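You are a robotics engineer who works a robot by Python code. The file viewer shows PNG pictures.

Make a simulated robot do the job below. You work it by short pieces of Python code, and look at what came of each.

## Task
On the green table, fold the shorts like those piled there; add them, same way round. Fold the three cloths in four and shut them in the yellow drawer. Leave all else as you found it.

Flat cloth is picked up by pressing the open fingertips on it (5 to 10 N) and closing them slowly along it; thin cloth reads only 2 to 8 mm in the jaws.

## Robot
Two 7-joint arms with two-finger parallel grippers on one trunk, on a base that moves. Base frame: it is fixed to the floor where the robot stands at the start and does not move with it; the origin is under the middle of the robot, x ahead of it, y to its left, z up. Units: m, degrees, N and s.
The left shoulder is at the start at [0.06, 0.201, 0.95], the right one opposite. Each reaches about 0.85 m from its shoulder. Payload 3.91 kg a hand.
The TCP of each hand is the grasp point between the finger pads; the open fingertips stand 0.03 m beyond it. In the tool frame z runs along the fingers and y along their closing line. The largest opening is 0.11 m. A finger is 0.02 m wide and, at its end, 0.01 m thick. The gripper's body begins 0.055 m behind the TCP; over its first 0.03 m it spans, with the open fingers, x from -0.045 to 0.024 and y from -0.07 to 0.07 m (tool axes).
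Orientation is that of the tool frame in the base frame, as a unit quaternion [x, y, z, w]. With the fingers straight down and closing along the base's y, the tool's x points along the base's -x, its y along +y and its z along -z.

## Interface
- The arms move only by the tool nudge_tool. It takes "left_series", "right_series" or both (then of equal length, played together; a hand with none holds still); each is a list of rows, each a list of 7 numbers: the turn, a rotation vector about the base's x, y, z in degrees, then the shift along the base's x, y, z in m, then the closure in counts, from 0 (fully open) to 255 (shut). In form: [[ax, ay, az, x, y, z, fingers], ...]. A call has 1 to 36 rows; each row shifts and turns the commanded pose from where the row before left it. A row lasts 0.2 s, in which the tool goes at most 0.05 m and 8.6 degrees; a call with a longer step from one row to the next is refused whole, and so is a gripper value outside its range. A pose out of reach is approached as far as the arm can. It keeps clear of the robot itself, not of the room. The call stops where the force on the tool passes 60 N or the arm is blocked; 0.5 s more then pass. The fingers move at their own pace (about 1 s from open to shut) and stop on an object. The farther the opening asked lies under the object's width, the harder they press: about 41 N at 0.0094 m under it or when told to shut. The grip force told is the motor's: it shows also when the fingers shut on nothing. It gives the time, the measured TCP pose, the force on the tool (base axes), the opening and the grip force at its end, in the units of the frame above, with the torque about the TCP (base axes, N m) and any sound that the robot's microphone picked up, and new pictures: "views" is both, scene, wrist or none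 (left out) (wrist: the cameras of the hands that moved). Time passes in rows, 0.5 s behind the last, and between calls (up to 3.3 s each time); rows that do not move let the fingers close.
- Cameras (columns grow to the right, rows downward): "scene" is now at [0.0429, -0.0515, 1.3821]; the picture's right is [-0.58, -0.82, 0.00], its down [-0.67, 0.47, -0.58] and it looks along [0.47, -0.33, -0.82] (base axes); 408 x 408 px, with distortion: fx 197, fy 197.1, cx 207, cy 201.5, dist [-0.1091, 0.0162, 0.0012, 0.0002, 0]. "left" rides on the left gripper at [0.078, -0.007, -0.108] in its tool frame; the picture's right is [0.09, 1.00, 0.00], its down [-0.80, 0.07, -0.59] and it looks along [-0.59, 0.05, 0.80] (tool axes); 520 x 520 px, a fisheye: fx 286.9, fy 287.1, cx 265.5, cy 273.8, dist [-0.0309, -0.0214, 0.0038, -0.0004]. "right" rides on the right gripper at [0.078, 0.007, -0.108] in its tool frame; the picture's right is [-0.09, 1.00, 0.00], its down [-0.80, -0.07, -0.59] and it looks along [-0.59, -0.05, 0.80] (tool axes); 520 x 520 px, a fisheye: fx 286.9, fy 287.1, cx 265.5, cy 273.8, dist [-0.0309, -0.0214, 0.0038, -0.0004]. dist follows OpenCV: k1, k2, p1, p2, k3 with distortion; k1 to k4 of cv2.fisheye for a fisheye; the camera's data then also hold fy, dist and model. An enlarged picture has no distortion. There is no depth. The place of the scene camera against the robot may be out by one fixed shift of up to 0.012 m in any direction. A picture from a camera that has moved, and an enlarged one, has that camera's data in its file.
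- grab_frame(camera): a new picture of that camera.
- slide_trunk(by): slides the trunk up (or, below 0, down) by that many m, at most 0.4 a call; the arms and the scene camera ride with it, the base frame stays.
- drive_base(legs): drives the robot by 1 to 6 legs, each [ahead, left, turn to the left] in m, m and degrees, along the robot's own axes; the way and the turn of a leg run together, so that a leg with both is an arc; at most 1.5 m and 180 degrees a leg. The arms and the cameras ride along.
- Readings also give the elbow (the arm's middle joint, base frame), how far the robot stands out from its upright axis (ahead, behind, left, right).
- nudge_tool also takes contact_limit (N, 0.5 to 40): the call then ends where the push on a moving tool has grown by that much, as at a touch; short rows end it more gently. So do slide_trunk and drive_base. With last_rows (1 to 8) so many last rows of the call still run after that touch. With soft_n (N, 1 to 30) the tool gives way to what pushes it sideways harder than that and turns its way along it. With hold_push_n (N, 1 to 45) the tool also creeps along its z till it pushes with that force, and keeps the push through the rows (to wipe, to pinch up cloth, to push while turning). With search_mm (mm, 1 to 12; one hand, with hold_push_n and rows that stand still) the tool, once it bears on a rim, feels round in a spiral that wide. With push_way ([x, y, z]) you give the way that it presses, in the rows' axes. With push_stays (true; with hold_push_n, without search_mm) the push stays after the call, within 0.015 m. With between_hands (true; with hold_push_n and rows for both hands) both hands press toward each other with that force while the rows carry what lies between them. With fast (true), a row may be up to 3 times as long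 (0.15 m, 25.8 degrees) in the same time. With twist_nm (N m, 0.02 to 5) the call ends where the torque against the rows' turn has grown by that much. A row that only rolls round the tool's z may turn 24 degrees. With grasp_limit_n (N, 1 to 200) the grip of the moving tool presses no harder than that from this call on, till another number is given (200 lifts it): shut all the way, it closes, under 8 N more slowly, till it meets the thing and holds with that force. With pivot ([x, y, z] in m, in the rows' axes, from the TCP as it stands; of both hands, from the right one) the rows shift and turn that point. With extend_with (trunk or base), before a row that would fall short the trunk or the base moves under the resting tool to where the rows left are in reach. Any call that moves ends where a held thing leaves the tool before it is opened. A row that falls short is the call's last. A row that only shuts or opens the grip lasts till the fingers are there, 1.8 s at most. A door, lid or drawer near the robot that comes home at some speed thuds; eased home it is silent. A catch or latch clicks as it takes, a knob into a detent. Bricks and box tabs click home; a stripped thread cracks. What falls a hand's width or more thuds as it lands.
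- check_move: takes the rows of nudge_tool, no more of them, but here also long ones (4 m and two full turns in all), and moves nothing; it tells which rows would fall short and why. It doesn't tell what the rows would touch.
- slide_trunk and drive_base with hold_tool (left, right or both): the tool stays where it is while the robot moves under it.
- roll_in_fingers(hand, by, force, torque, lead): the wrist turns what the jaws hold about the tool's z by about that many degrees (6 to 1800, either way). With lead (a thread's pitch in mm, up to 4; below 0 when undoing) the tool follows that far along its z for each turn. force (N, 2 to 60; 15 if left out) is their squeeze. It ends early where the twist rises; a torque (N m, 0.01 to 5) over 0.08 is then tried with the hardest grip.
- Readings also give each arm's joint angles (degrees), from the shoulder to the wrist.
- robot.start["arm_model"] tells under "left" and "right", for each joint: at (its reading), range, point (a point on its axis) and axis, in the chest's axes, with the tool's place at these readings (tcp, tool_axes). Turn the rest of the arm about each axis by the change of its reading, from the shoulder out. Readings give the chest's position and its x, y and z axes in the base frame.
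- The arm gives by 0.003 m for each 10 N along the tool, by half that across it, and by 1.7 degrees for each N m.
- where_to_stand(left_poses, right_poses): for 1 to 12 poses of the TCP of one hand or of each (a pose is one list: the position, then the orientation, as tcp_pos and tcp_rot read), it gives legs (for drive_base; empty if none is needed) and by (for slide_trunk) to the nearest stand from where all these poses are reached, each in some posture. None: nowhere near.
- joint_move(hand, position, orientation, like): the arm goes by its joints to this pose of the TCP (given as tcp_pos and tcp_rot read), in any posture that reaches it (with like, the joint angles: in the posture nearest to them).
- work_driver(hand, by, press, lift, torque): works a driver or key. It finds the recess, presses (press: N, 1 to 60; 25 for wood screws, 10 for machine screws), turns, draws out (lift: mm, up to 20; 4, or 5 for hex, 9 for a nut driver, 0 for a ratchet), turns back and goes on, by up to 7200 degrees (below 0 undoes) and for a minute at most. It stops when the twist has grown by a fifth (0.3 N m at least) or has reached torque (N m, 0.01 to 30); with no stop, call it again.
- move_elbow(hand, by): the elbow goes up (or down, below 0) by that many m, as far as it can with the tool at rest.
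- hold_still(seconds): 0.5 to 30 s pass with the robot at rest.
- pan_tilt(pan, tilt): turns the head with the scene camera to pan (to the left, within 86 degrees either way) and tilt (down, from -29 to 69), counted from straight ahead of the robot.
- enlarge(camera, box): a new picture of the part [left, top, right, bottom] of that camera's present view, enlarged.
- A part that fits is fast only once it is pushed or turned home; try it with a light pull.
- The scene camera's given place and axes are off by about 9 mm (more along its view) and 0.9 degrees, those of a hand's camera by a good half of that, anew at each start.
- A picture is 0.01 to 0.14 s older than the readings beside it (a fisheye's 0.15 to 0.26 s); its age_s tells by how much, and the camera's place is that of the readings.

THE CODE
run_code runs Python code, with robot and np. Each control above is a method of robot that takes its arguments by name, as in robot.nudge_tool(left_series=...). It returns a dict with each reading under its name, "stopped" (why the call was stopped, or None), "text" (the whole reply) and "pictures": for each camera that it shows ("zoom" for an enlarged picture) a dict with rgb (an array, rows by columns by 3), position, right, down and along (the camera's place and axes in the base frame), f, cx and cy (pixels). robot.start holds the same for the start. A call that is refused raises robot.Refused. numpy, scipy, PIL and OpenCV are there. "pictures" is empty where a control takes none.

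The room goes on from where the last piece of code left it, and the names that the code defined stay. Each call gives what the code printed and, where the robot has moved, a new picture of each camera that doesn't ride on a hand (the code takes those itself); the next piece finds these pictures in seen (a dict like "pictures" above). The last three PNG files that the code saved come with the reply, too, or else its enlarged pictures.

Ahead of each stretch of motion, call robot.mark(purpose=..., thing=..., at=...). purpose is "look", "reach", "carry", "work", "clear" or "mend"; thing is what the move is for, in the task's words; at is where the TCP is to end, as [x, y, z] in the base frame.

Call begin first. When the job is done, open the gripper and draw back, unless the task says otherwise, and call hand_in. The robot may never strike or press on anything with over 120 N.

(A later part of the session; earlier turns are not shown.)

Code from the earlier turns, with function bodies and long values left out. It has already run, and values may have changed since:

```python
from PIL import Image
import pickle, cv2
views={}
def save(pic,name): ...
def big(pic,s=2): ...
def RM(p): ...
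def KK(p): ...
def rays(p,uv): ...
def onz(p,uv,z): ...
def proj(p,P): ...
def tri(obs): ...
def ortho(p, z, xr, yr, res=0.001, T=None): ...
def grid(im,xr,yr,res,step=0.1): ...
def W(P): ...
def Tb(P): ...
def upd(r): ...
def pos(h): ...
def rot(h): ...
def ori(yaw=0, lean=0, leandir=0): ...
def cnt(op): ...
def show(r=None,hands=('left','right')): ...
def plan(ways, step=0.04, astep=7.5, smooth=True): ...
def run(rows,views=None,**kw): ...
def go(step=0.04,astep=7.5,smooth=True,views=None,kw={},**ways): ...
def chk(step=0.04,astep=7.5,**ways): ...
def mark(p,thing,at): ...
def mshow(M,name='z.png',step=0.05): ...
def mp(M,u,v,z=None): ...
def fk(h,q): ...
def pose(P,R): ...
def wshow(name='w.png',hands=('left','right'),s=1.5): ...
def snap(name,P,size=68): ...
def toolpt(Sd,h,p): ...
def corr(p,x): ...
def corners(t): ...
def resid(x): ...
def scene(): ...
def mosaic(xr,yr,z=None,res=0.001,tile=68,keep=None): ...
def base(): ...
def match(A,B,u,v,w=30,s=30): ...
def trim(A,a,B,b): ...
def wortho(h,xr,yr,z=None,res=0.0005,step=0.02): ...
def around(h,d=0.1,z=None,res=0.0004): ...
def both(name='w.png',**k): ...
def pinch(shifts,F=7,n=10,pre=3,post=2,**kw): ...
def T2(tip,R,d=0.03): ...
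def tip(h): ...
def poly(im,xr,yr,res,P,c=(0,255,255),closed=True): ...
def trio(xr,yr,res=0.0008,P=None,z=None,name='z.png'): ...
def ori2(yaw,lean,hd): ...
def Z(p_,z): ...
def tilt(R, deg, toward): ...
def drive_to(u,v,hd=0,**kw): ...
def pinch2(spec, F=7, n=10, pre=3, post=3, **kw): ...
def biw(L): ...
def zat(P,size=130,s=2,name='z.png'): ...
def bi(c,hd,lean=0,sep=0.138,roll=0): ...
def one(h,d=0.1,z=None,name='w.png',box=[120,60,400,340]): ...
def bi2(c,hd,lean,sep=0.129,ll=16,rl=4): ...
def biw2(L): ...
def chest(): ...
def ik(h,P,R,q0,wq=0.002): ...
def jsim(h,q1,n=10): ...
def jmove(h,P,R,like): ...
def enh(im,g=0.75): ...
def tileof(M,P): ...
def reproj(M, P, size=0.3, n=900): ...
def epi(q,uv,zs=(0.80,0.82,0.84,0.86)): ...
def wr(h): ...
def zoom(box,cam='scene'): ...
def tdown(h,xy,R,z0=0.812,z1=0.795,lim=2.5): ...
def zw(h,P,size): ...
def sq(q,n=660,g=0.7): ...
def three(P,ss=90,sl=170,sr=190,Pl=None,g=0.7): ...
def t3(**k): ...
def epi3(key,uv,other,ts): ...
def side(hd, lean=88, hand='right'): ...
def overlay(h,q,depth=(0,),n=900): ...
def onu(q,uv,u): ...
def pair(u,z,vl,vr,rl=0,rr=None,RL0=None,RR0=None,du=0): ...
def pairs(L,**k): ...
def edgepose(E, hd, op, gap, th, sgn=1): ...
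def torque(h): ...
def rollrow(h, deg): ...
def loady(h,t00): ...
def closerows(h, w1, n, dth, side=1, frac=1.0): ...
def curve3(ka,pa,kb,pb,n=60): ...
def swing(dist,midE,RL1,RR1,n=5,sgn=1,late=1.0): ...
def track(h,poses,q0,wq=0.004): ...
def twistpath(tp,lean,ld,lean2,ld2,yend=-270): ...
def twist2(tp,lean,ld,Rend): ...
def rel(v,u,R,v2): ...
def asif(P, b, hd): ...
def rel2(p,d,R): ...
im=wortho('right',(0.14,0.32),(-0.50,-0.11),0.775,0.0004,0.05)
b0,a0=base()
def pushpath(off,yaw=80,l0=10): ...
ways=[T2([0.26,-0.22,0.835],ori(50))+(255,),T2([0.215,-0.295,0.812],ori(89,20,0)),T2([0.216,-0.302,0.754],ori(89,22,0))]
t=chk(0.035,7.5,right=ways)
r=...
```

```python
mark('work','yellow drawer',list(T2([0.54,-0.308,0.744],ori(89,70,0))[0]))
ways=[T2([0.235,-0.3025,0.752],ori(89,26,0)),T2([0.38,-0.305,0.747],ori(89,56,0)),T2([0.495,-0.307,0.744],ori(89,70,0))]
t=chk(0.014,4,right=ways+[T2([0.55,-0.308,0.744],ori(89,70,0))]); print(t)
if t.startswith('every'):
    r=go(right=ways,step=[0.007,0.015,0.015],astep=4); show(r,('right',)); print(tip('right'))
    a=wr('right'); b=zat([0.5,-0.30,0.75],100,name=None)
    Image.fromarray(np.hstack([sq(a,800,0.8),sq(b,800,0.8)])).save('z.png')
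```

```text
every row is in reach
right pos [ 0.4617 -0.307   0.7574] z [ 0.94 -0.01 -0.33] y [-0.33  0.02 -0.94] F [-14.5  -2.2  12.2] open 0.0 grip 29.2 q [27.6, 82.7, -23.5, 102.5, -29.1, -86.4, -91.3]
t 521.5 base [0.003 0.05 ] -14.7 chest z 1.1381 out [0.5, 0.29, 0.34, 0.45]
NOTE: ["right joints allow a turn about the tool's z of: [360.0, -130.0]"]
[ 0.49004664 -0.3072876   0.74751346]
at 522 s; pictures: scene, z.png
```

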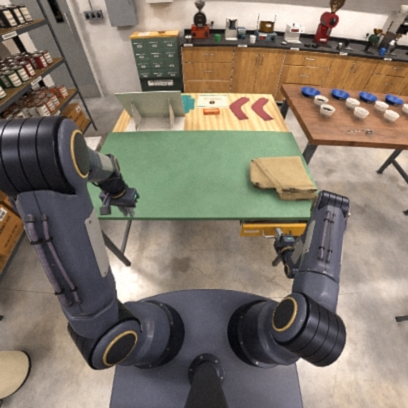

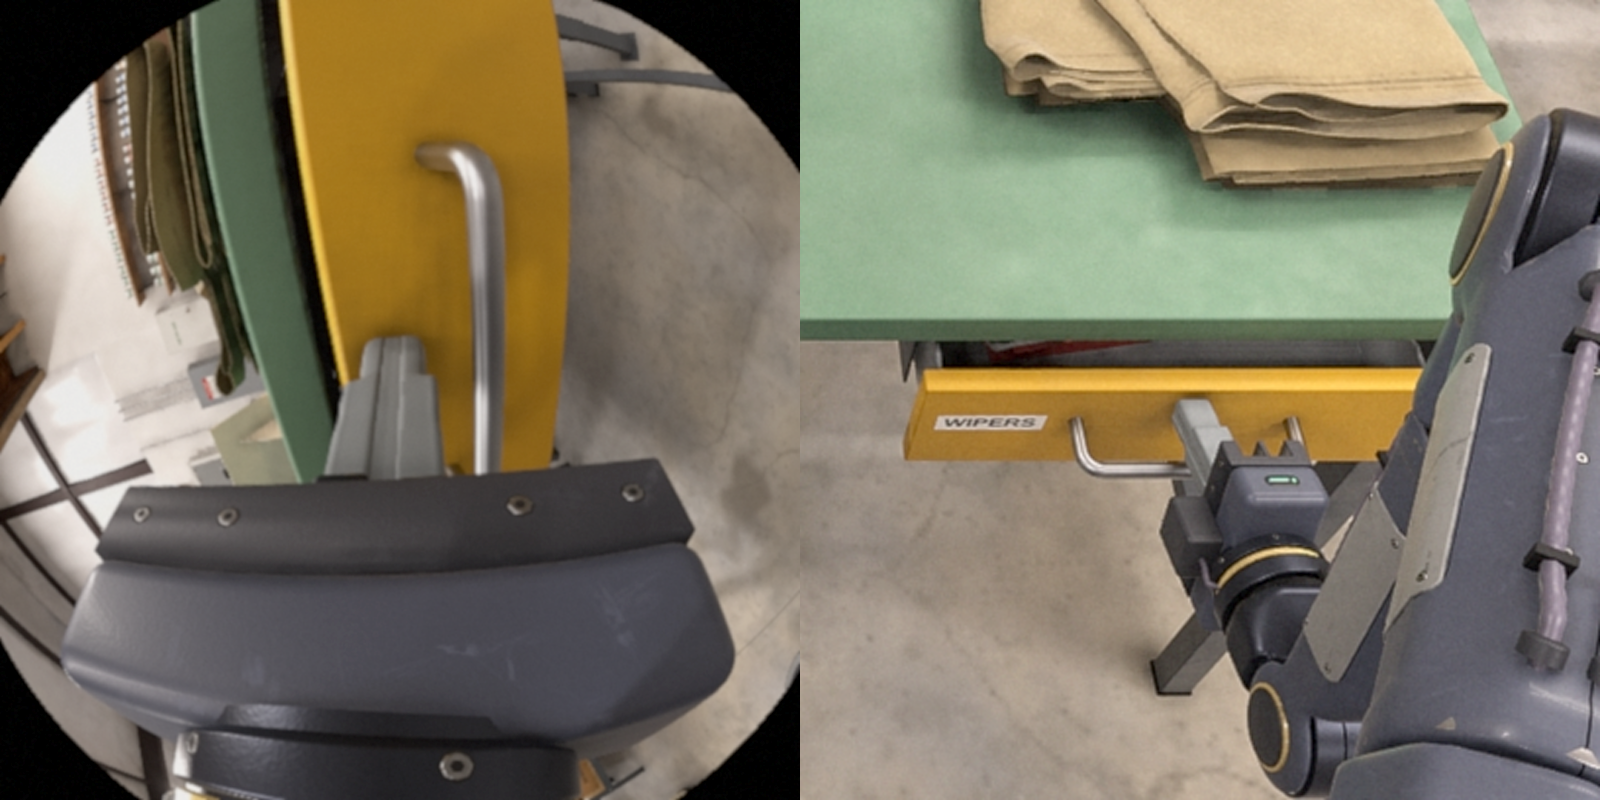

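```python
rows=[[0,0,0,*map(float,W([0.004,-0.0001,0.001 if i<2 else 0])),255.] for i in range(17)]
r=run({'right':rows},contact_limit=16); show(r,('right',)); print(tip('right'))
a=wr('right'); b=zat([0.52,-0.30,0.75],100,name=None)
Image.fromarray(np.hstack([sq(a,800,0.8),sq(b,800,0.8)])).save('z.png')
```

```text
STOPPED: stopped in row 15 (right hand): the force on the tool changed by as much as was asked; the commanded pose now lies on the row's line, as far along as the tool got
right pos [ 0.5058 -0.3081  0.7563] z [ 0.94 -0.01 -0.34] y [-0.34  0.02 -0.94] F [-7.2 -2.4  2.6] open 0.0 grip 30.0 q [25.0, 81.7, -22.2, 97.1, -27.2, -78.9, -88.8]
t 524.9 base [0.003 0.05 ] -14.6 chest z 1.1379 out [0.54, 0.29, 0.34, 0.45]
NOTE: ["right joints allow a turn about the tool's z of: [360.0, -130.0]", 'heard: thud', "stopped in row 15 (right hand): the force on the tool changed by as much as was asked; the commanded pose now lies on the row's line, as far along as the tool got"]
[ 0.53401554 -0.30832125  0.74608655]
at 525 s; pictures: scene, z.png
```

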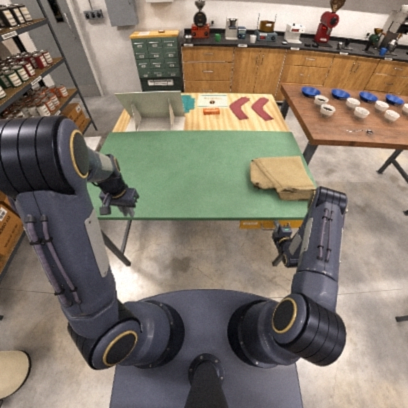

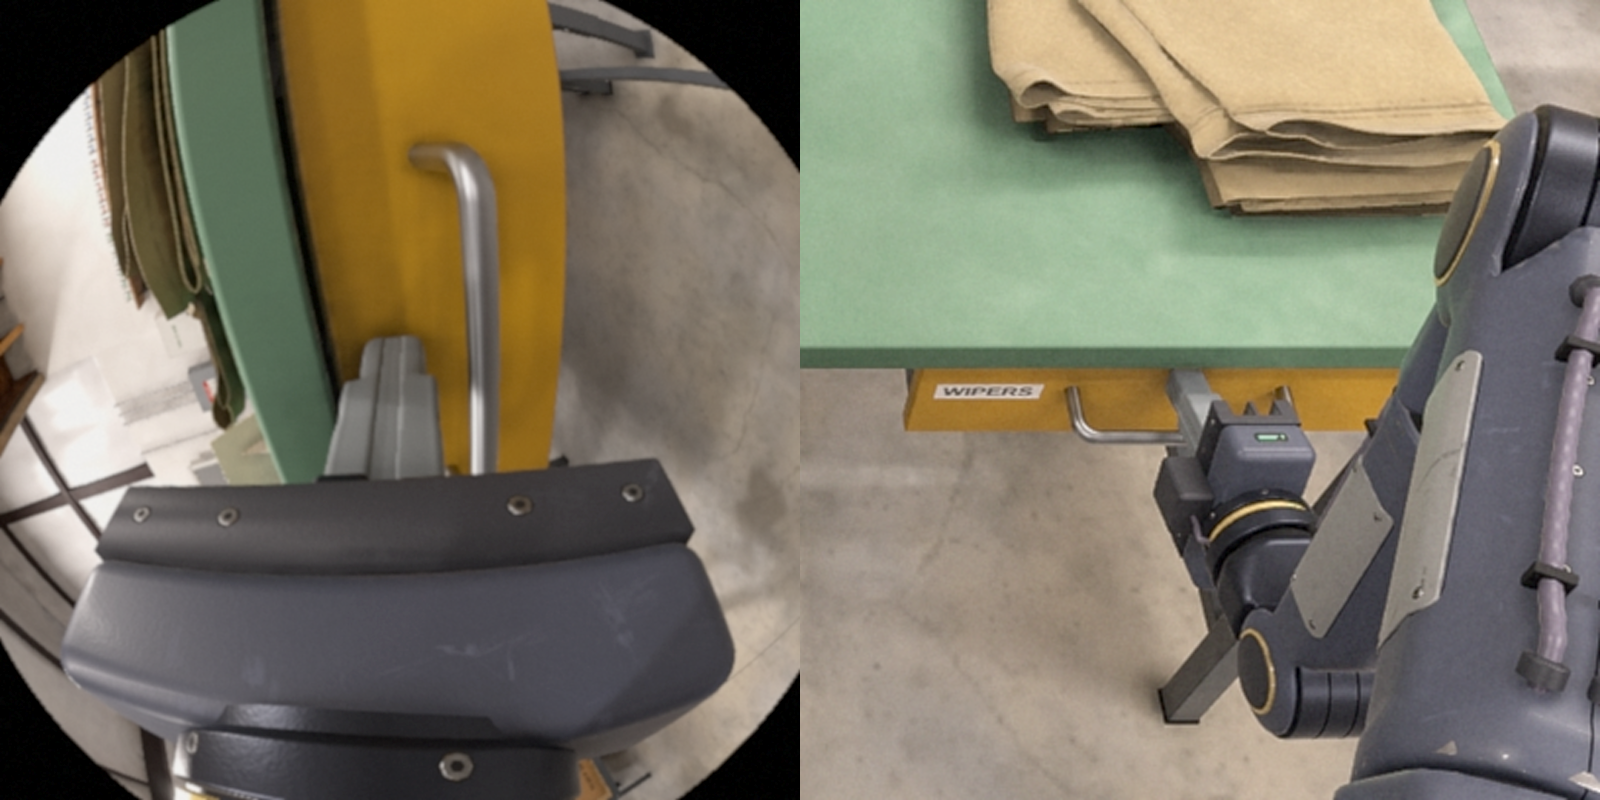

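```python
V=three([0.515,-0.26,0.7255],ss=40,sl=60,sr=260,g=0.8)
V3=views['V3']; 
from PIL import ImageDraw
im=Image.open('z.png').convert('RGB'); d=ImageDraw.Draw(im)
bar=np.array([[0.502+0.02*(v+0.308),v,0.7255] for v in np.linspace(-0.24,-0.37,8)])
for i,q in enumerate(V3):
    uv=proj(q,W(bar))*660/q['rgb'].shape[0]
    for x,y in uv:
        if 0<x<660: d.ellipse([x+660*i-2,y-2,x+660*i+2,y+2],fill=(255,0,0))
im.save('z.png')
```

```text
at 525 s; pictures: z.png
```

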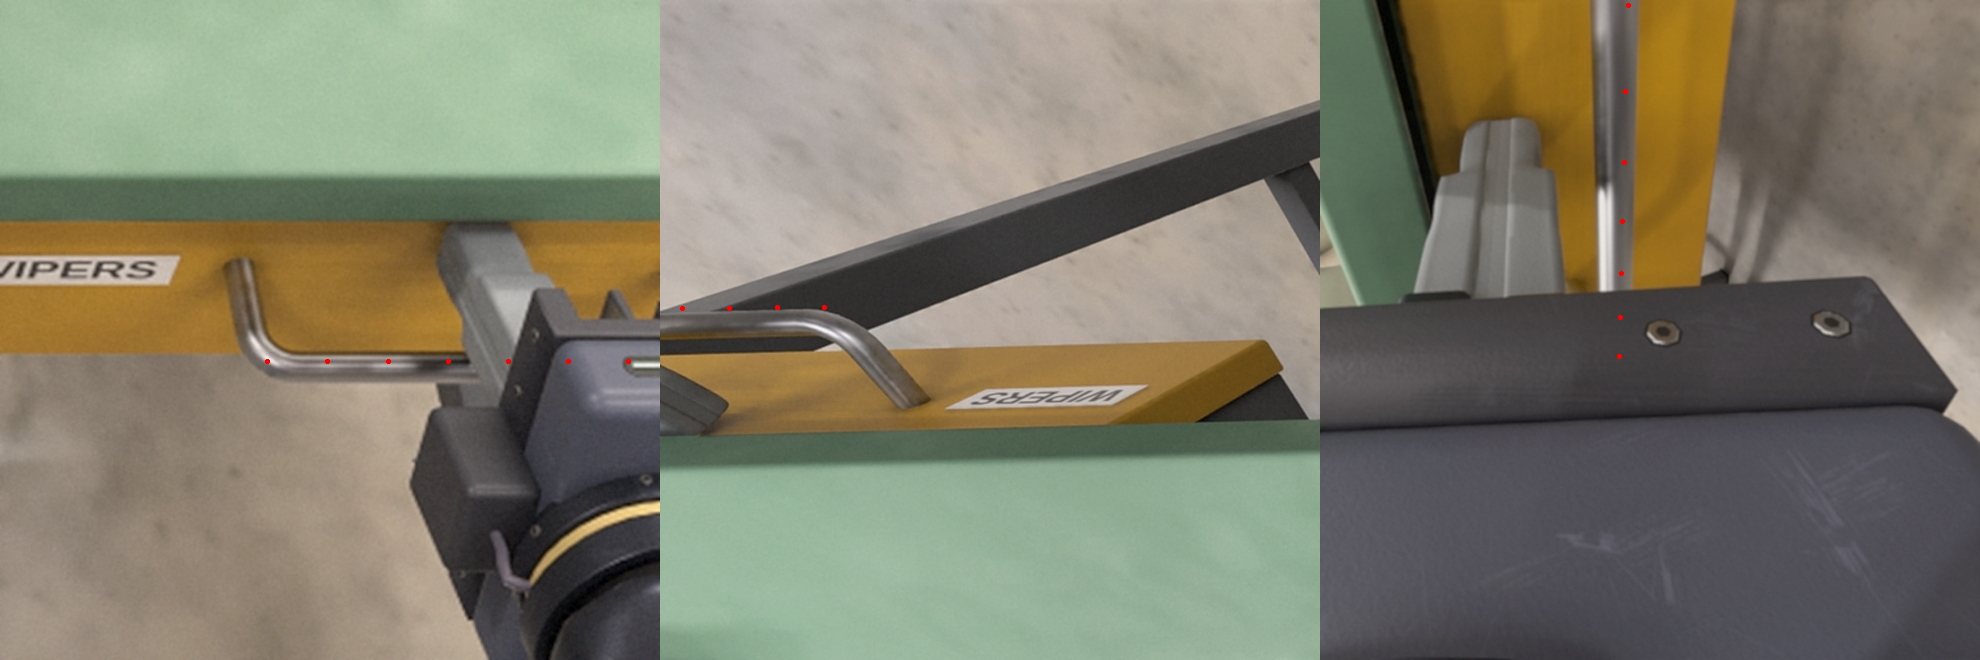

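```python
mark('clear','yellow drawer',[0.38,-0.27,0.93])
ways=[T2([0.47,-0.307,0.76],ori(89,68,0)),T2([0.41,-0.29,0.83],ori(80,45,0))+(cnt(0.04),),T2([0.39,-0.27,0.90],ori(70,25,0))+(cnt(0.06),)]
t=chk(0.035,7.5,right=ways); print(t)
r=go(right=ways,step=[0.02,0.035,0.035]); show(r)
a=zat([0.75,-0.35,0.84],70,name=None); b=zat([0.52,-0.30,0.75],70,name=None); c=zw('left',[0.75,-0.35,0.83],110)
Image.fromarray(np.hstack([sq(a,660,0.9),sq(b,660,0.9),sq(c,660,0.9)])).save('z.png')
s0=robot.start['pictures']['scene']['rgb']; s1=scene()['rgb']
Image.fromarray(np.hstack([cv2.resize(s0,(816,816),interpolation=cv2.INTER_CUBIC),cv2.resize(s1,(816,816),interpolation=cv2.INTER_CUBIC)])).save('w.png')
```

```text
every row is in reach
left pos [0.4381 0.3213 1.0101] z [ 0.01  0.   -1.  ] y [0.12 0.99 0.  ] F [-0.1 -0.  -0.3] open 0.0138 grip 0.1 q [-32.9, 34.6, -53.2, 107.7, 10.9, 44.9, -27.0]
right pos [ 0.3783 -0.2689  0.9266] z [ 0.42  0.   -0.91] y [-0.85  0.34 -0.4 ] F [-1.3 -1.4  1.1] open 0.0597 grip 0.1 q [2.4, 28.1, -27.5, 132.8, -34.6, -11.5, -63.5]
t 527.9 base [0.003 0.05 ] -14.7 chest z 1.138 out [0.48, 0.29, 0.34, 0.41]
NOTE: ["right joints allow a turn about the tool's z of: [360.0, -190.0]"]
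at 528 s; pictures: scene, z.png, w.png
```

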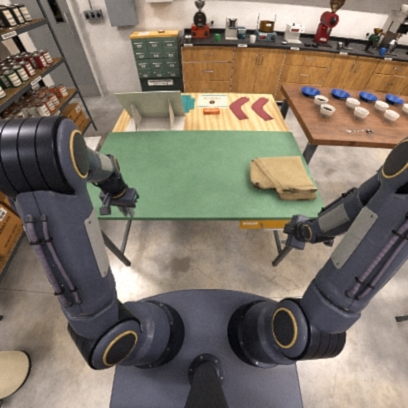

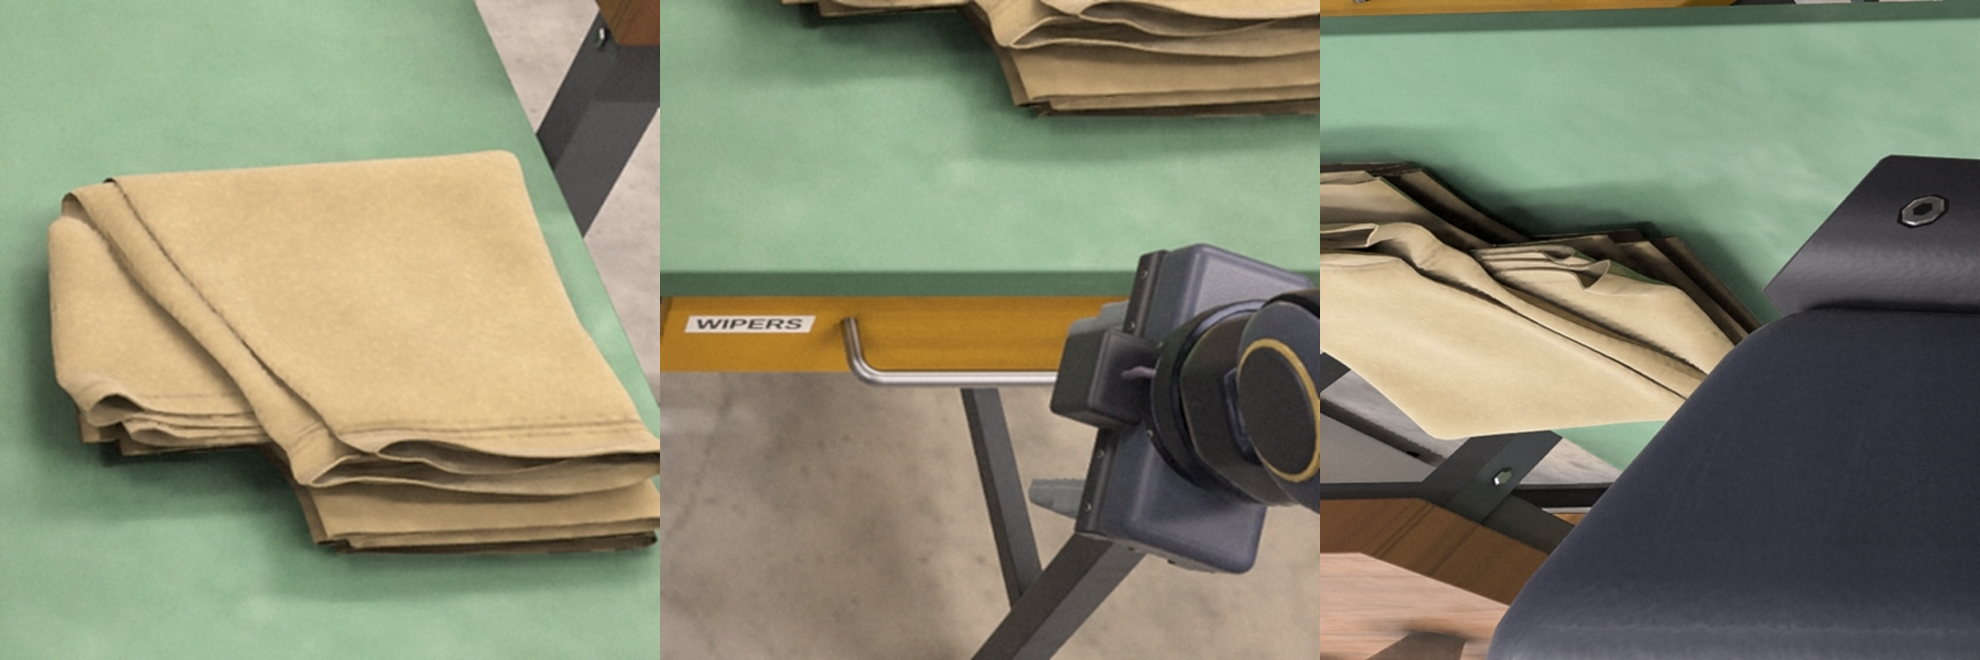

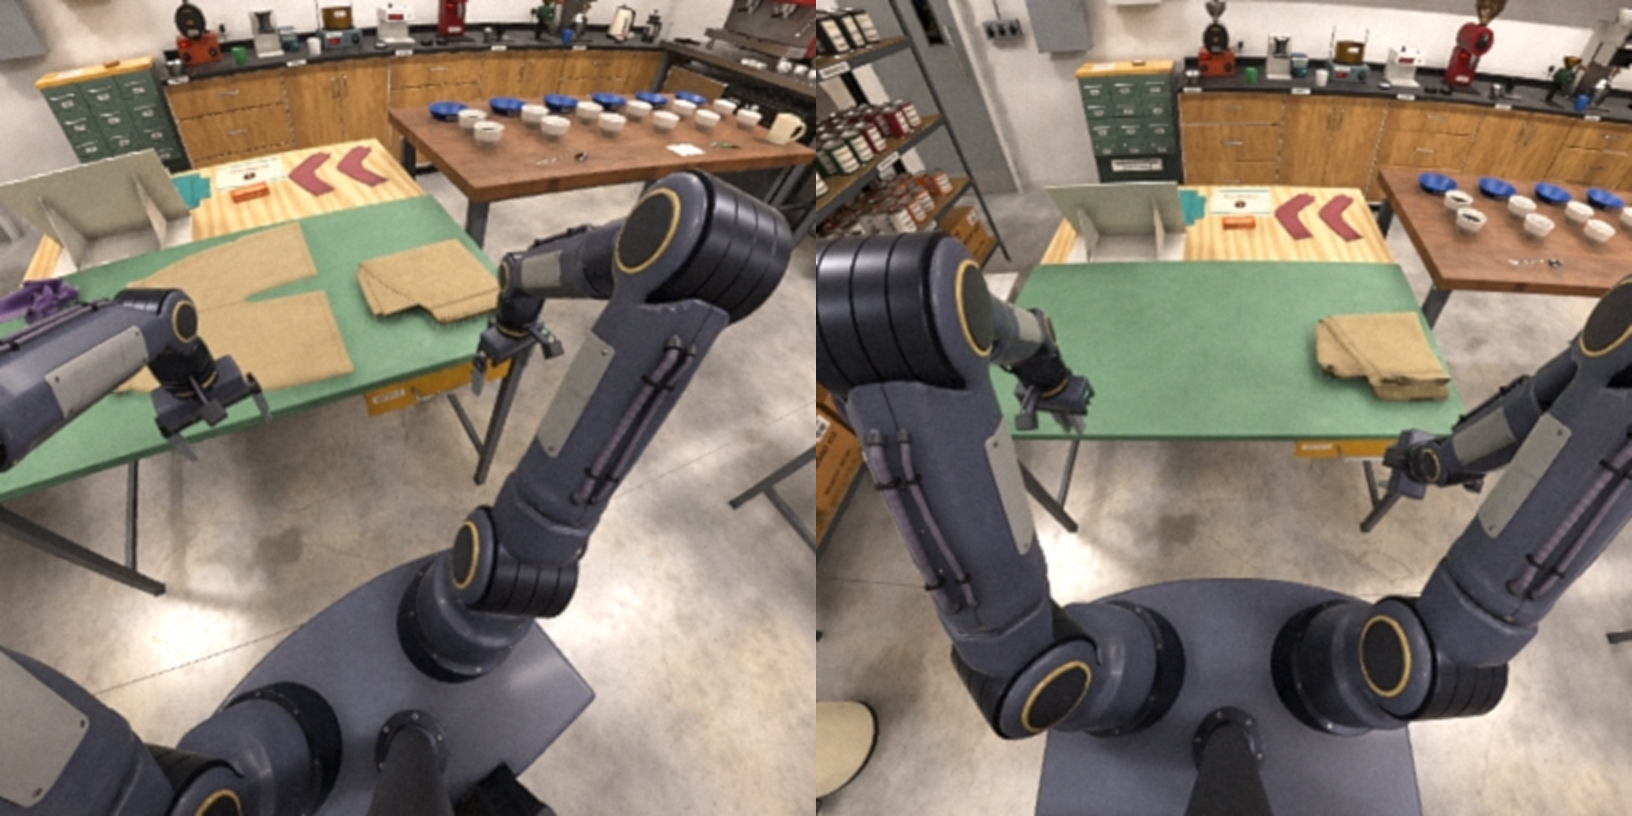

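```python
mark('clear','hands',list(pos('left')))
r=run({'left':[[0,0,0,0,0,0,float(round(cnt(0.06)))]]}); show(r)
```

```text
left pos [0.4381 0.3212 1.0104] z [ 0.  0. -1.] y [0.12 0.99 0.  ] F [ 0.1  0.  -0.1] open 0.0599 grip 0.1 q [-32.9, 34.6, -53.2, 107.5, 10.8, 45.2, -26.9]
right pos [ 0.3784 -0.269   0.9266] z [ 0.42  0.   -0.91] y [-0.85  0.34 -0.4 ] F [-1.2 -1.4  1. ] open 0.0597 grip 0.0 q [2.4, 28.2, -27.5, 132.8, -34.6, -11.5, -63.5]
t 528.9 base [0.003 0.05 ] -14.7 chest z 1.138 out [0.48, 0.29, 0.34, 0.41]
NOTE: ["left joints allow a turn about the tool's z of: [180.0, -240.0]"]
at 529 s; pictures: scene
```

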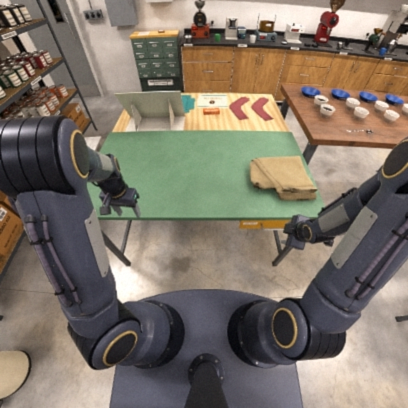

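Request:
hand_in()

```text
Handed in.
```

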